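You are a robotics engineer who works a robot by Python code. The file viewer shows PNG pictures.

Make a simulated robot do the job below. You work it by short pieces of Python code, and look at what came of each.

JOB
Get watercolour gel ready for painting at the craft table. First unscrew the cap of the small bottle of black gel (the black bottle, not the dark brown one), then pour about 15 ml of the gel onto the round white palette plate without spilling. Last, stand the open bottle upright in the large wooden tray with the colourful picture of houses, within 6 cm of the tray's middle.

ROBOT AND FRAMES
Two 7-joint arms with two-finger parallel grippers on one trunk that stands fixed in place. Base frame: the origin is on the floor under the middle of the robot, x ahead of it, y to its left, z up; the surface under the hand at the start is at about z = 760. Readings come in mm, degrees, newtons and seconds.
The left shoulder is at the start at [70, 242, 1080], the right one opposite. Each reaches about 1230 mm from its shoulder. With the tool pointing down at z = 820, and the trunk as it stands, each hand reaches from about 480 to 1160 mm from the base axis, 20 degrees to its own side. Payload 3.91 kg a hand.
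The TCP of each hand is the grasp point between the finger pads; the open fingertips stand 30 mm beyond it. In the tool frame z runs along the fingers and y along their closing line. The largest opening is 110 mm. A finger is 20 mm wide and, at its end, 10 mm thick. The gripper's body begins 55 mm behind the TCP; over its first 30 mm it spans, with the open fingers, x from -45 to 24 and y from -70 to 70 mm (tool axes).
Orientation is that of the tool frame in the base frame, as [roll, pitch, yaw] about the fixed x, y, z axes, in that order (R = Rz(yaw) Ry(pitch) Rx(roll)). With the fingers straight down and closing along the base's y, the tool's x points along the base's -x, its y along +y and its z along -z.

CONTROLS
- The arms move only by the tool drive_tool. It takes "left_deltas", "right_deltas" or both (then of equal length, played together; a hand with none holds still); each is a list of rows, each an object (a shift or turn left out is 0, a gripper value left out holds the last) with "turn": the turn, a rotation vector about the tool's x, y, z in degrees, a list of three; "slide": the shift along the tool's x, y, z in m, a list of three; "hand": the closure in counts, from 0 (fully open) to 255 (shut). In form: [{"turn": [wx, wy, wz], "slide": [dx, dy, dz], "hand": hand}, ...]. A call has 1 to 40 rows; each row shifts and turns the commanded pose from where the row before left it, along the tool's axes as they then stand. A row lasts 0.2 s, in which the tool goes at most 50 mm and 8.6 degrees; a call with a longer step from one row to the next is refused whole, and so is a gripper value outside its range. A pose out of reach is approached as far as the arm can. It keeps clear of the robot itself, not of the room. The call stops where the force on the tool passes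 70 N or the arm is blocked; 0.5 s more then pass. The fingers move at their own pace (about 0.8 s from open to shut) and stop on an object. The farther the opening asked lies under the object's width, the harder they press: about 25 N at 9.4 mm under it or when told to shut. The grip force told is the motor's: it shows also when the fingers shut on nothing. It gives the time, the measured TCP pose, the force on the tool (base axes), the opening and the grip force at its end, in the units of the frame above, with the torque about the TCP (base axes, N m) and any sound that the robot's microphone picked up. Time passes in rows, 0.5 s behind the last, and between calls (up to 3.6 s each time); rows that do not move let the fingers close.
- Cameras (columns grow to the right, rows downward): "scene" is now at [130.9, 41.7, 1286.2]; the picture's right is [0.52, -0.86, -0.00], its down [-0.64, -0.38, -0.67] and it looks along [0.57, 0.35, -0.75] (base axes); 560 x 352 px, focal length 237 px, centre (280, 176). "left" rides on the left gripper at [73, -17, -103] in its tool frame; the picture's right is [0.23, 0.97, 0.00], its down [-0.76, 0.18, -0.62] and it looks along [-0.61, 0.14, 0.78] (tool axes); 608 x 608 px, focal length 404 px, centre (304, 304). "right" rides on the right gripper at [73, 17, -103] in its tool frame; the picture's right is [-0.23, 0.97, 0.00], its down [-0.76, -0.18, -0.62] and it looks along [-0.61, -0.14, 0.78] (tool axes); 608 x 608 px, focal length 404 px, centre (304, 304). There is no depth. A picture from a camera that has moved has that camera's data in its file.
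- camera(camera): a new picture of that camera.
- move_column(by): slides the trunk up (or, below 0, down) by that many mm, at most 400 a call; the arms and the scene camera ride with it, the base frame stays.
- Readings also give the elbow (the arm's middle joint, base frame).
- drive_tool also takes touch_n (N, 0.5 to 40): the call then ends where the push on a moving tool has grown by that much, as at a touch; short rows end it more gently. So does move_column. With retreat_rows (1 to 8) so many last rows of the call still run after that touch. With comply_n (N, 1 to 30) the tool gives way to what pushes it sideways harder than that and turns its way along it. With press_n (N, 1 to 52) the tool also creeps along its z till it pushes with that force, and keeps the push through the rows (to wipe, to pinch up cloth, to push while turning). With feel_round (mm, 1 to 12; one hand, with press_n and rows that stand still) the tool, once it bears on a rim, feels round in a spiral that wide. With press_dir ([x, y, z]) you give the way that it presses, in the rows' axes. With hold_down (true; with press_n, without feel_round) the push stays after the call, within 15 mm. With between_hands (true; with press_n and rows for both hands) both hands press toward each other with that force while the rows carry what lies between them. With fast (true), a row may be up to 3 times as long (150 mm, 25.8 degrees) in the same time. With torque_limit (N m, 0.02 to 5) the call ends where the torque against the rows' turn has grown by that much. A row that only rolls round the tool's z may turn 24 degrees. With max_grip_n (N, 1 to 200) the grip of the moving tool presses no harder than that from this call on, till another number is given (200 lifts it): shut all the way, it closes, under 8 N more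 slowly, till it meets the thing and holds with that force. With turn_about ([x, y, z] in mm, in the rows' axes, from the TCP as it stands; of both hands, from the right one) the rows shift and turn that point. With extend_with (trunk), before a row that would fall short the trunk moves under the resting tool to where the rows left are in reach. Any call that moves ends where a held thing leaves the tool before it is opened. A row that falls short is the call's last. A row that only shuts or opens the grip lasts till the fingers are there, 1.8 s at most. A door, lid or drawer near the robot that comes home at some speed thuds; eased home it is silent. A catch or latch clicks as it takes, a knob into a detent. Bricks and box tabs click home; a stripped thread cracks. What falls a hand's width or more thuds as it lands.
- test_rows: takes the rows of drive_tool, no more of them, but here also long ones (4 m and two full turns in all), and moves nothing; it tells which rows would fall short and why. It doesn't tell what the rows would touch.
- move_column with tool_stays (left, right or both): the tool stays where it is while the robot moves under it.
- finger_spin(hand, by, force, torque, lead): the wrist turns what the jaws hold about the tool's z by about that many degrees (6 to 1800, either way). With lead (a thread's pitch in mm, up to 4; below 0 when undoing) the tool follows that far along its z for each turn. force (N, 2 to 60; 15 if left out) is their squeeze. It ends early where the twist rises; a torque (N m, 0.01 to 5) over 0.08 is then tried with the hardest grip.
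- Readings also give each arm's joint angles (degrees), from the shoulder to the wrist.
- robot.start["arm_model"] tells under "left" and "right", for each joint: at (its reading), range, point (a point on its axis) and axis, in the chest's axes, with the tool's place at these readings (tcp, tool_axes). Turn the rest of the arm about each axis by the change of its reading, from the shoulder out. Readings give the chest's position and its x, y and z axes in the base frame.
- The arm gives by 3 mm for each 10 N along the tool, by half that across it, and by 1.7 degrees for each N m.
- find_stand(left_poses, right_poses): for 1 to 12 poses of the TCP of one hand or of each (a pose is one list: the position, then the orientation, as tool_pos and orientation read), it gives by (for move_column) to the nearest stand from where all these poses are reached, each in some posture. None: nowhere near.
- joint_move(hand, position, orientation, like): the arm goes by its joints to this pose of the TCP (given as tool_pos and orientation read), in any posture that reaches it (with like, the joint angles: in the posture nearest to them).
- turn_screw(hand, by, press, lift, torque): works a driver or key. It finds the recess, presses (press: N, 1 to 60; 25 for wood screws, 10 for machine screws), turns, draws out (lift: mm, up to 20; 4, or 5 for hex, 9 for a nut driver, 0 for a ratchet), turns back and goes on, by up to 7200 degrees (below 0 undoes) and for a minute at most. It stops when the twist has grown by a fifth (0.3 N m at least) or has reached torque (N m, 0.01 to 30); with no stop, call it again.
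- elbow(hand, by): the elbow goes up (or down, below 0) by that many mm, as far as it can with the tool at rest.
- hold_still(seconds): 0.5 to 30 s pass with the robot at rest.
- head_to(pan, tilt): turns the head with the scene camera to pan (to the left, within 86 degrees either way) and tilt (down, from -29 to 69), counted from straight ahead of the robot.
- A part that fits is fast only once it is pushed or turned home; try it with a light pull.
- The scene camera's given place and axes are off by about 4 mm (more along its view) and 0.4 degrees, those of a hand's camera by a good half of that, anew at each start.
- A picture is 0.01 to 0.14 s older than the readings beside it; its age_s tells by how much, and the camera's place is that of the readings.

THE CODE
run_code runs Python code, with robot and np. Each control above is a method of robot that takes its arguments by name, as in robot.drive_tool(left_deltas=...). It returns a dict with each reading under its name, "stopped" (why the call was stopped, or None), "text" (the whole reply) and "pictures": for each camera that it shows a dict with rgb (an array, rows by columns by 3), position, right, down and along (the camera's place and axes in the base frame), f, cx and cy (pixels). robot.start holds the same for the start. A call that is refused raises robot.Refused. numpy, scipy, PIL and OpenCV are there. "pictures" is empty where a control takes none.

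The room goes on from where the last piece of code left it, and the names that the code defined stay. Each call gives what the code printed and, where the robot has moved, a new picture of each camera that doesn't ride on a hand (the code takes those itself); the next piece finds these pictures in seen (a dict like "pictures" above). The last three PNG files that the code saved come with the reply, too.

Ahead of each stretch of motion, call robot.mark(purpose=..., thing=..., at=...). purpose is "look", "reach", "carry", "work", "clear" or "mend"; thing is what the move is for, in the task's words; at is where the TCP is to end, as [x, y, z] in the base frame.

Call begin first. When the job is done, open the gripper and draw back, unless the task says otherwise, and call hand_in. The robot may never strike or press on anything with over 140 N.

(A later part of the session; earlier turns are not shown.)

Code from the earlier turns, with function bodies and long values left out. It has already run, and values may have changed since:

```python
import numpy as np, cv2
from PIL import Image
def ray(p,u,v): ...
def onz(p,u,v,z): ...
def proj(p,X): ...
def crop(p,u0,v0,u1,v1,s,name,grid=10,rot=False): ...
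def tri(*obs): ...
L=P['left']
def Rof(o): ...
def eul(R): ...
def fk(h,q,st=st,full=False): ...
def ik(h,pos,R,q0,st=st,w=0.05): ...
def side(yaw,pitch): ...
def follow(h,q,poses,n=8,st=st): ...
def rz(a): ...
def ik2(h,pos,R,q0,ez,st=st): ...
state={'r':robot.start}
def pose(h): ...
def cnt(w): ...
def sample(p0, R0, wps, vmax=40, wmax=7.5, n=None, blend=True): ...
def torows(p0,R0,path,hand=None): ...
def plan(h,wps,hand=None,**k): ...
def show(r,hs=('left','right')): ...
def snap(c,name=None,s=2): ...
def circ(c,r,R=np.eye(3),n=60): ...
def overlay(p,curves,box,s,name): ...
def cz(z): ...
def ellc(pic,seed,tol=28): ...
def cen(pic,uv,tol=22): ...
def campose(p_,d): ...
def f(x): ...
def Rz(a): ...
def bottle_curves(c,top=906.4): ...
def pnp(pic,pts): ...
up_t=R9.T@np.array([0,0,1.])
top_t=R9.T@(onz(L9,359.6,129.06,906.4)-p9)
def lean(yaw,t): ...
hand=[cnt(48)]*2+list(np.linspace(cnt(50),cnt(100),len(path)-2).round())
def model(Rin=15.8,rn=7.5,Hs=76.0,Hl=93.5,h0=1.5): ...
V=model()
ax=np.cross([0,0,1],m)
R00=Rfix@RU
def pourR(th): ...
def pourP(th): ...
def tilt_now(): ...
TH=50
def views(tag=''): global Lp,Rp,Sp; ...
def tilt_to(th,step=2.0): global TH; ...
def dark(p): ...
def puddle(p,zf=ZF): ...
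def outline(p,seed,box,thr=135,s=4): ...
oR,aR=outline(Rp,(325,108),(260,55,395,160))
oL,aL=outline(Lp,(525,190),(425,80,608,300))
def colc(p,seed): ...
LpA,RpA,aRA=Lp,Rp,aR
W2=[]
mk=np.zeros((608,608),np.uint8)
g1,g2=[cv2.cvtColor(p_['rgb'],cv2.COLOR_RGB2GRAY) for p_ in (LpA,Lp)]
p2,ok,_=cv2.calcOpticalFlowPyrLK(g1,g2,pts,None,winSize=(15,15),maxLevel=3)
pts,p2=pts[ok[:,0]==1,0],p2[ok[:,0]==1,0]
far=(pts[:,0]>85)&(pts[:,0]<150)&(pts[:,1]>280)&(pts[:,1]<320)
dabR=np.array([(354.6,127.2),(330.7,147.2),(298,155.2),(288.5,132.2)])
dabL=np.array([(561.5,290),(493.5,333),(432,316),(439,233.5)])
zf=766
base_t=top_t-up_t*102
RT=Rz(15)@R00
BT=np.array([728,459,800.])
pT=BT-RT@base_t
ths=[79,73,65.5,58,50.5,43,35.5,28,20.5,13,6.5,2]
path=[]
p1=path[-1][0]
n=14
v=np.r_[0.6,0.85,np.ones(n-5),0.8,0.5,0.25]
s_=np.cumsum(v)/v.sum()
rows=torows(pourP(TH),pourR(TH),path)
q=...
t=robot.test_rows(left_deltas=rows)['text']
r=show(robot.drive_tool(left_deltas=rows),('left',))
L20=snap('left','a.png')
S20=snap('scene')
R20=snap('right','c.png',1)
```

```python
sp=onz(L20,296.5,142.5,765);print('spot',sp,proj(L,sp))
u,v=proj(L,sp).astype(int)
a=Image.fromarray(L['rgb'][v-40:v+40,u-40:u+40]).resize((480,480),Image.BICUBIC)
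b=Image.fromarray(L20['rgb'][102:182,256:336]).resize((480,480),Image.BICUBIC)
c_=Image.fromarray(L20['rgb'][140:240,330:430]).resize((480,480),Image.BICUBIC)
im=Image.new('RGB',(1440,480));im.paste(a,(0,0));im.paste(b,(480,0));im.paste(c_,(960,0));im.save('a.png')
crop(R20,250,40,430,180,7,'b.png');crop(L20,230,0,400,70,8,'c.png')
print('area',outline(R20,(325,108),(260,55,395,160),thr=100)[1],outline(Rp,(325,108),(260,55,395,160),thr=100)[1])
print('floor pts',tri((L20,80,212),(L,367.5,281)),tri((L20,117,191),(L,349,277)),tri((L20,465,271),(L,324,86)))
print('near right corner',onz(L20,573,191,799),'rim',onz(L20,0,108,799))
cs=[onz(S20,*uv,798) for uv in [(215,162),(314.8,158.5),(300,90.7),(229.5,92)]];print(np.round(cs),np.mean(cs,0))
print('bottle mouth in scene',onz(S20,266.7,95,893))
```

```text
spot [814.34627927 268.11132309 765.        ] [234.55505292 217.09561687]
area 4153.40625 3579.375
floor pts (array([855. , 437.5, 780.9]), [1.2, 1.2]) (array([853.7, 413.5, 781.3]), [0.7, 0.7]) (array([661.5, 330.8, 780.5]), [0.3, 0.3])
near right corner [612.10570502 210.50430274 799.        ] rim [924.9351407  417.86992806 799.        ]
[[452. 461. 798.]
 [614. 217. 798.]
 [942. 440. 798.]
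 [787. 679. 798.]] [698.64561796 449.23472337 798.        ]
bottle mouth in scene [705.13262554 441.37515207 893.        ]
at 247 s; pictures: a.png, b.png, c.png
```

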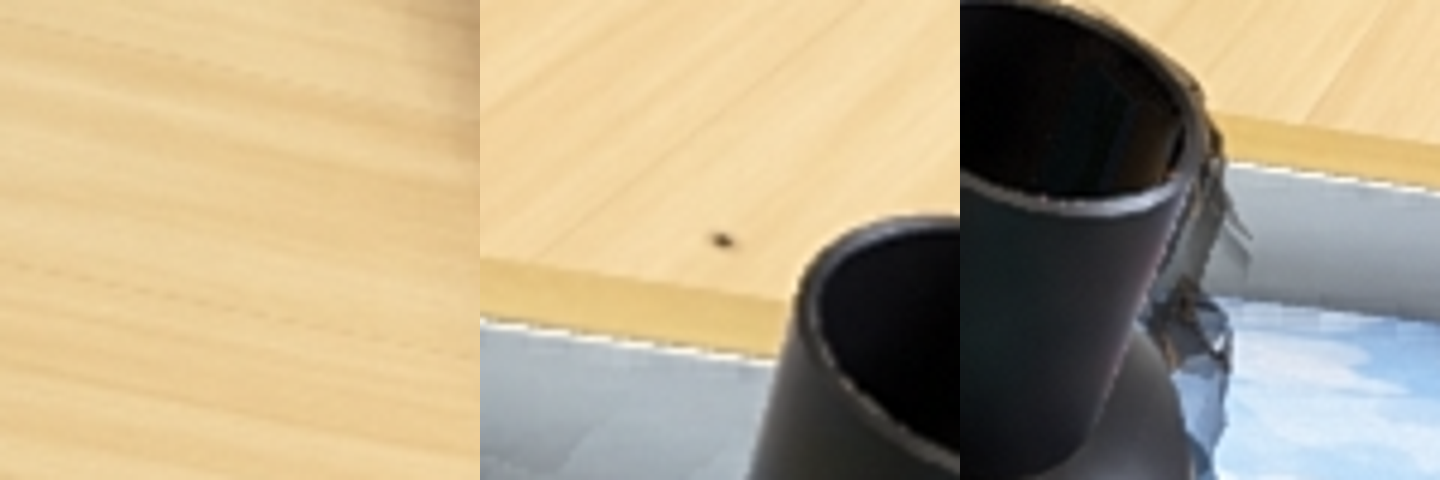

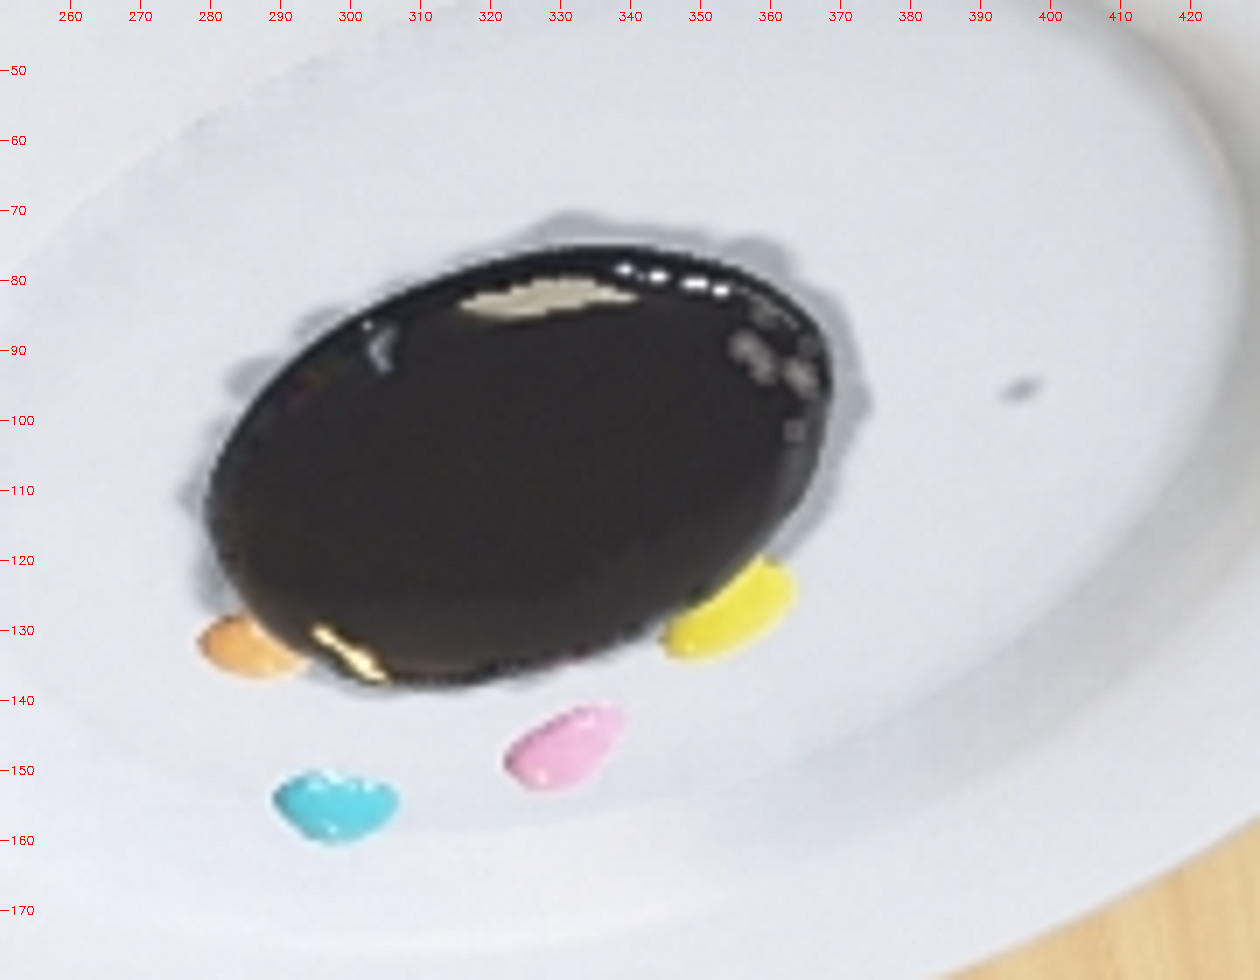

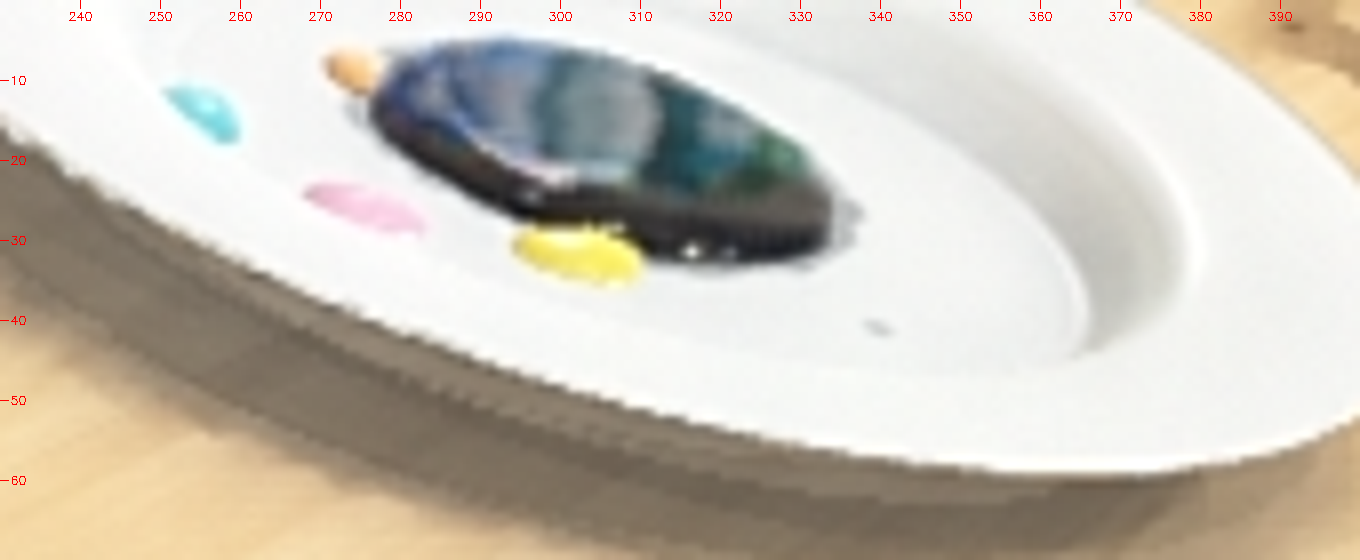

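```python
pl,Rl=pose('left');dn=Rl.T@np.array([0,0,-1.])
rows=[{'slide':(dn*d/1000).tolist()} for d in [5,5]+[2]*13]
robot.mark(purpose='carry',thing='open bottle of black gel to the wooden tray',at=[726,461,826])
r=show(robot.drive_tool(left_deltas=rows,touch_n=2.5),('left',));print(r.get('left_mean force'),tilt_now())
L21=snap('left','a.png',1);S21=snap('scene');crop(S21,170,50,350,190,7,'b.png')
```

```text
t 249.2 stopped stopped in row 7 (left hand): the force on the tool changed by as much as was asked; the commanded pose now lies on the row's line, as far along as the tool got
left tool_pos=[726.6, 461.0, 831.8] orientation=[179.4, -75.2, -64.8] contact_force=[0.0, -0.7, 0.5] torque=[-0.02, -0.01, -0.01] gripper_width=29.0 finger_force=25.4 joint angles=[44.5, 79.4, -59.1, 101.7, 160.9, -42.8, 87.6] elbow=[175.8, 769.4, 1001.0]
None 0.20650562207732442
at 249 s; pictures: scene, a.png, b.png
```

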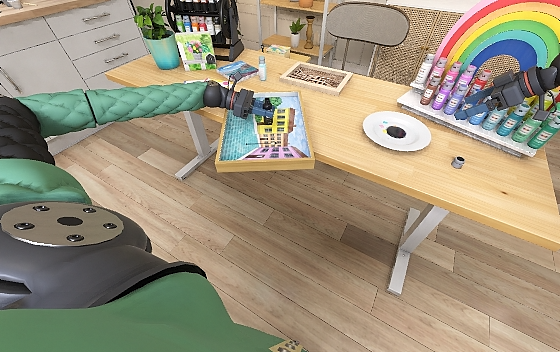

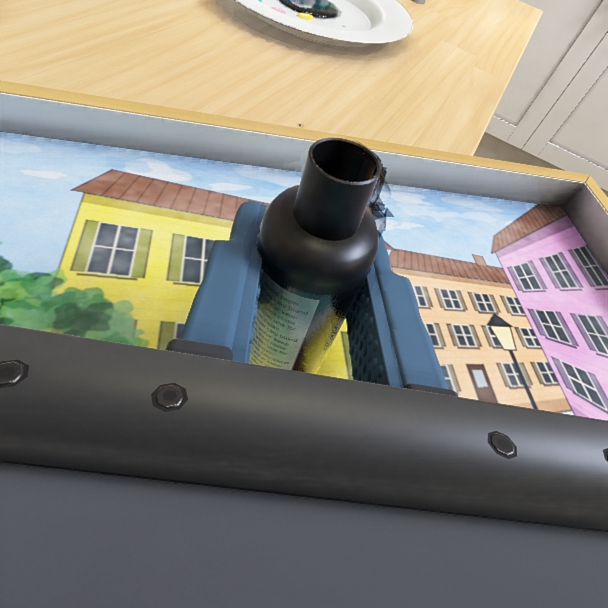

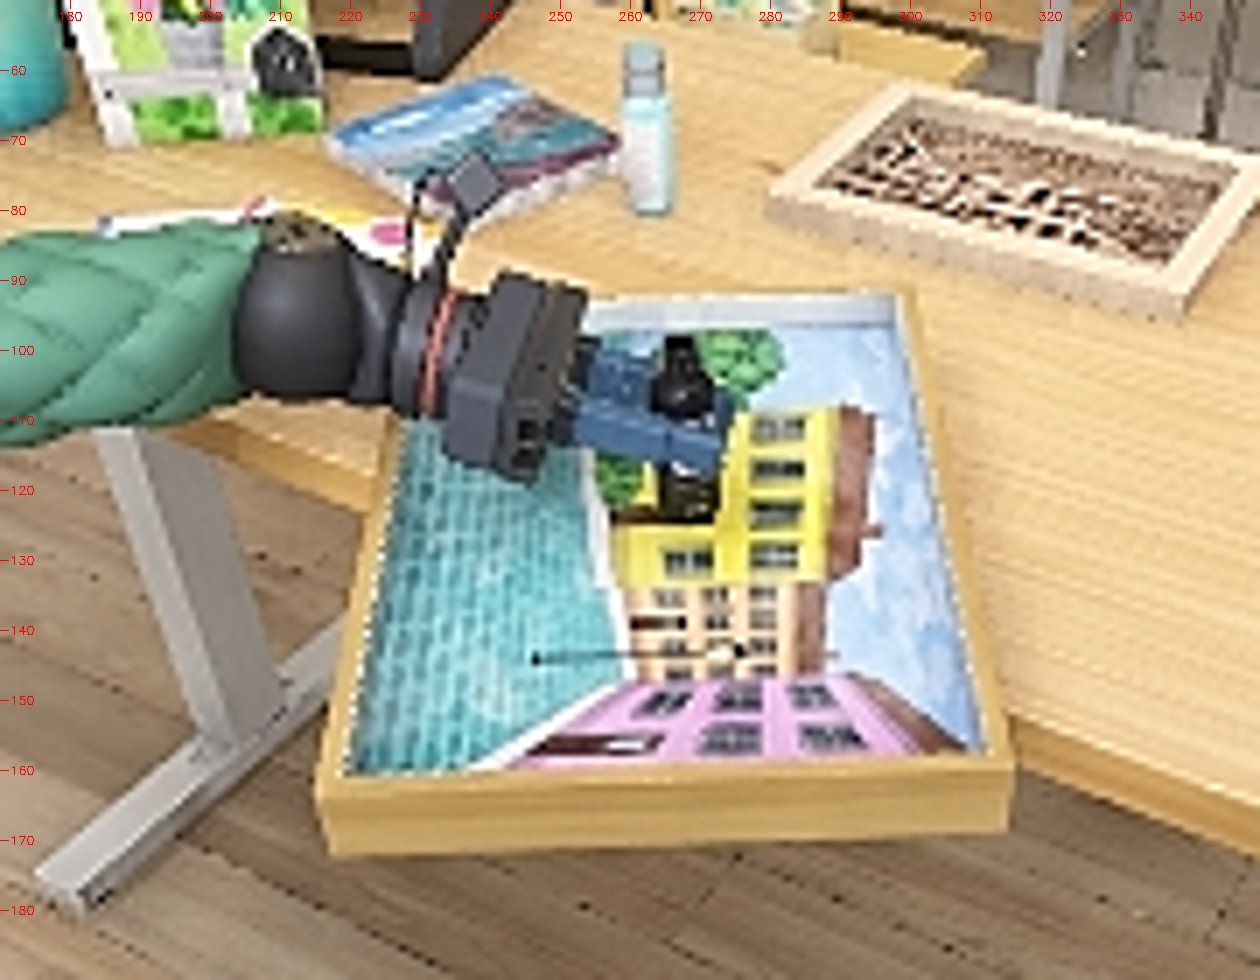

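```python
r=show(robot.hold_still(seconds=1.0),('left',));print(r['left_mean force'])
assert r['left_mean force'][2]>-0.2, 'not borne yet'
pl,Rl=pose('left')
back=-Rl[:,2]
END=pl+back*120+[0,0,110]
path=[(pl,Rl)]*3+sample(pl,Rl,[(pl+back*55+[0,0,8],Rl),(END,Rl)],vmax=25)
hand=[cnt(37),cnt(48),cnt(62)]+list(np.linspace(cnt(68),cnt(100),len(path)-3).round())
rows=torows(pl,Rl,path,hand)
t=robot.test_rows(left_deltas=rows)['text'];print(t);assert 'every row' in t
robot.mark(purpose='clear',thing='open bottle of black gel',at=END.round().tolist())
r=show(robot.drive_tool(left_deltas=rows))
L22=snap('left','a.png');S22=snap('scene');crop(S22,190,40,560,200,4,'b.png',grid=20);R22=snap('right','c.png',1)
```

```text
t 250.5 stopped None
left tool_pos=[726.5, 461.0, 831.8] orientation=[179.4, -75.2, -64.8] contact_force=[0.6, -0.8, -0.1] torque=[0.0, 0.02, -0.01] gripper_width=29.0 finger_force=24.9 joint angles=[44.5, 79.5, -59.1, 101.8, 160.9, -42.8, 87.6] elbow=[175.8, 769.4, 1001.0]
[0.16, -0.09, -0.29]
Traceback (most recent call last):
  File "code50", line 3, in <module>
    assert r['left_mean force'][2]>-0.2, 'not borne yet'
           ^^^^^^^^^^^^^^^^^^^^^^^^^^^^
AssertionError: not borne yet
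at 250 s; pictures: scene
```

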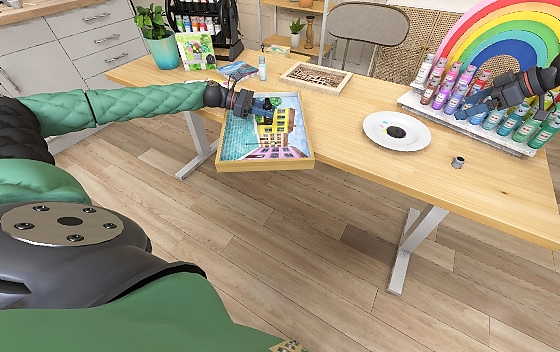

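```python
robot.mark(purpose='carry',thing='open bottle of black gel to the wooden tray',at=[726,461,831])
r=show(robot.drive_tool(left_deltas=[{'slide':(dn*0.7/1000).tolist()}]+[{}]*5),('left',));print(r['left_mean force'])
assert r['left_mean force'][2]>-0.1, 'not borne yet'
pl,Rl=pose('left')
back=-Rl[:,2]
END=pl+back*120+[0,0,110]
path=[(pl,Rl)]*3+sample(pl,Rl,[(pl+back*55+[0,0,8],Rl),(END,Rl)],vmax=25)
hand=[cnt(37),cnt(48),cnt(62)]+list(np.linspace(cnt(68),cnt(100),len(path)-3).round())
rows=torows(pl,Rl,path,hand)
t=robot.test_rows(left_deltas=rows)['text'];print(t);assert 'every row' in t
robot.mark(purpose='clear',thing='open bottle of black gel',at=END.round().tolist())
r=show(robot.drive_tool(left_deltas=rows))
L22=snap('left','a.png');S22=snap('scene');crop(S22,190,40,560,200,4,'b.png',grid=20);R22=snap('right','c.png',1)
```

```text
t 251.7 stopped None
left tool_pos=[726.6, 461.1, 831.7] orientation=[179.4, -75.2, -64.9] contact_force=[-1.0, 0.3, 4.3] torque=[-0.01, -0.01, -0.02] gripper_width=29.0 finger_force=24.9 joint angles=[44.5, 79.4, -59.1, 101.7, 161.0, -42.9, 87.5] elbow=[174.2, 770.0, 999.7]
[-0.43, -0.72, 3.09]
every row is in reach
t 256.5 stopped None
left tool_pos=[678.1, 565.4, 970.3] orientation=[178.3, -74.9, -63.4] contact_force=[0.2, 0.1, -0.5] torque=[0.0, 0.03, -0.01] gripper_width=99.6 finger_force=0.2 joint angles=[-13.2, 84.6, 12.2, 101.5, 156.4, -56.2, 100.4] elbow=[96.4, 782.2, 1028.1]
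right tool_pos=[913.8, -115.3, 931.7] orientation=[-179.9, 42.0, -100.2] contact_force=[-0.4, 1.1, -0.4] torque=[-0.01, -0.01, 0.01] gripper_width=100.2 finger_force=0.0 joint angles=[67.4, 35.3, -54.3, 85.9, 94.3, -75.5, -37.5] elbow=[502.7, -527.2, 924.4]
at 261 s; pictures: scene, a.png, b.png, c.png
```

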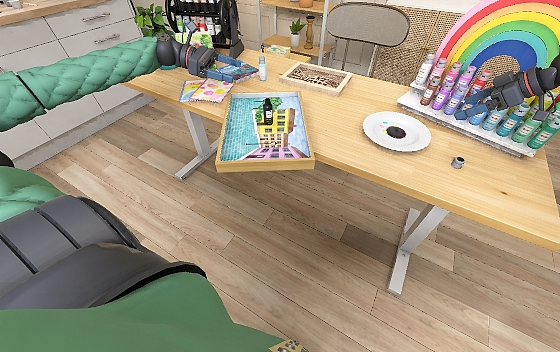

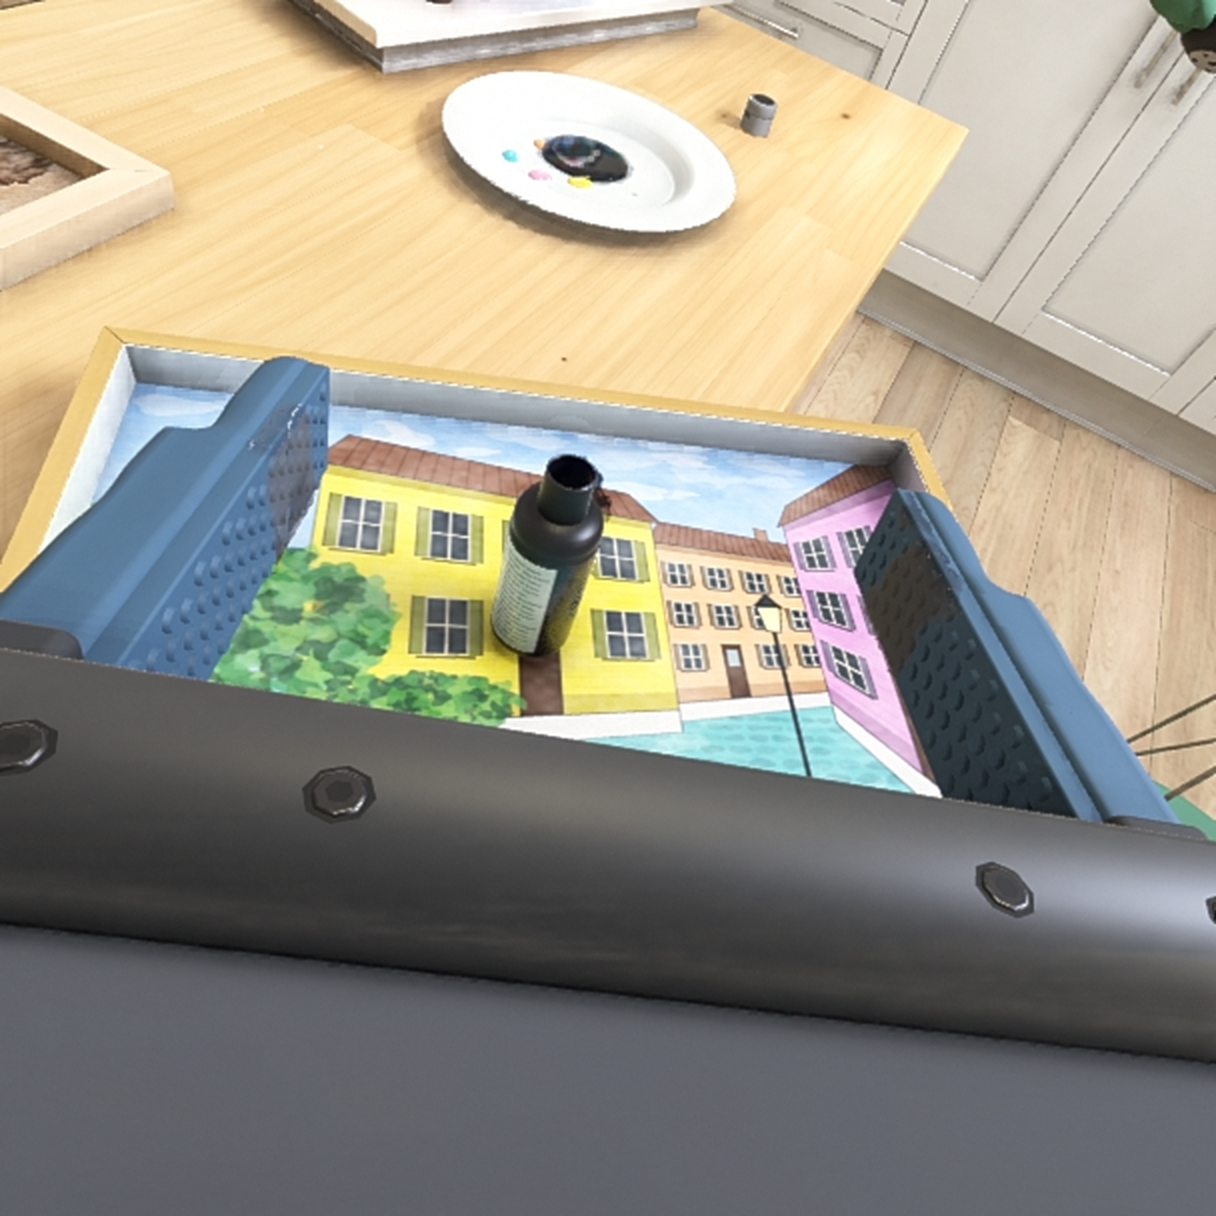

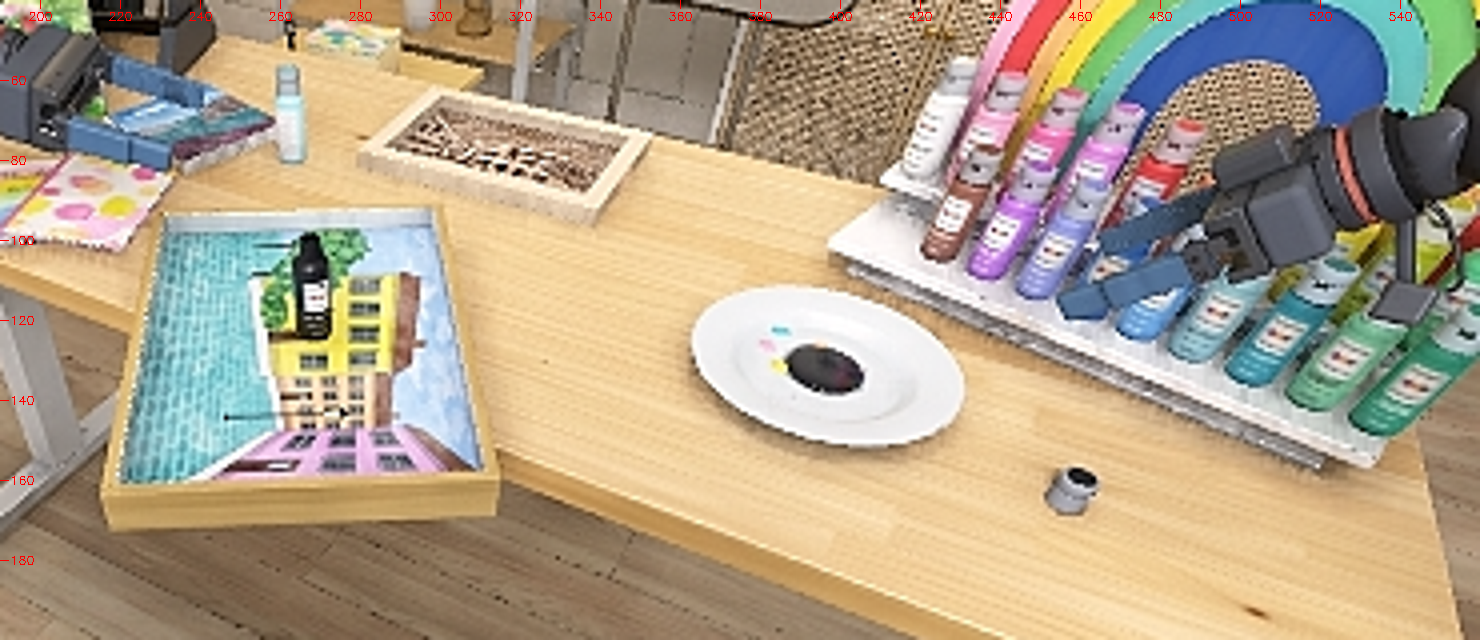

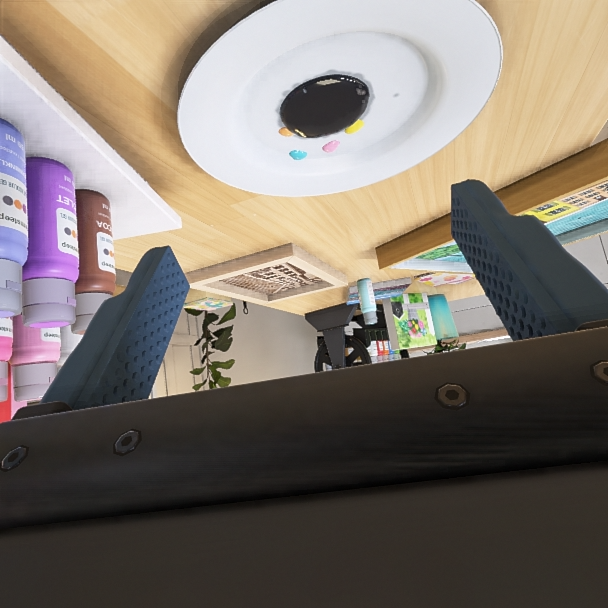

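```python
cs=np.array([onz(S22,*uv,800) for uv in [(215,162),(314.8,158.5),(300,90.7),(229.5,92)]]);ctr=cs.mean(0)
b=onz(S22,268.5,124.7,776);d=(b-S22['position'])[:2];b[:2]+=d/np.linalg.norm(d)*16.6
print('scene',ctr.round(),b.round(),np.linalg.norm((b-ctr)[:2]).round())
mo=onz(L22,286,235.5,877);c1=onz(L22,53,163.5,807);c2=onz(L22,459.5,214,807)
e1=(c1-c2)/np.linalg.norm(c1-c2);e2=np.array([-e1[1],e1[0],0]);ctr2=(c1+c2)/2+e2*146
print('left',mo.round(),ctr2.round(),np.linalg.norm((mo-ctr2)[:2]).round())
```

```text
scene [697. 449. 800.] [723. 452. 776.] 26.0
left [725. 456. 877.] [703. 458. 807.] 23.0
at 261 s; pictures: none, as the robot has not moved
```

Request:
hand_in()

```text
Handed in.
```

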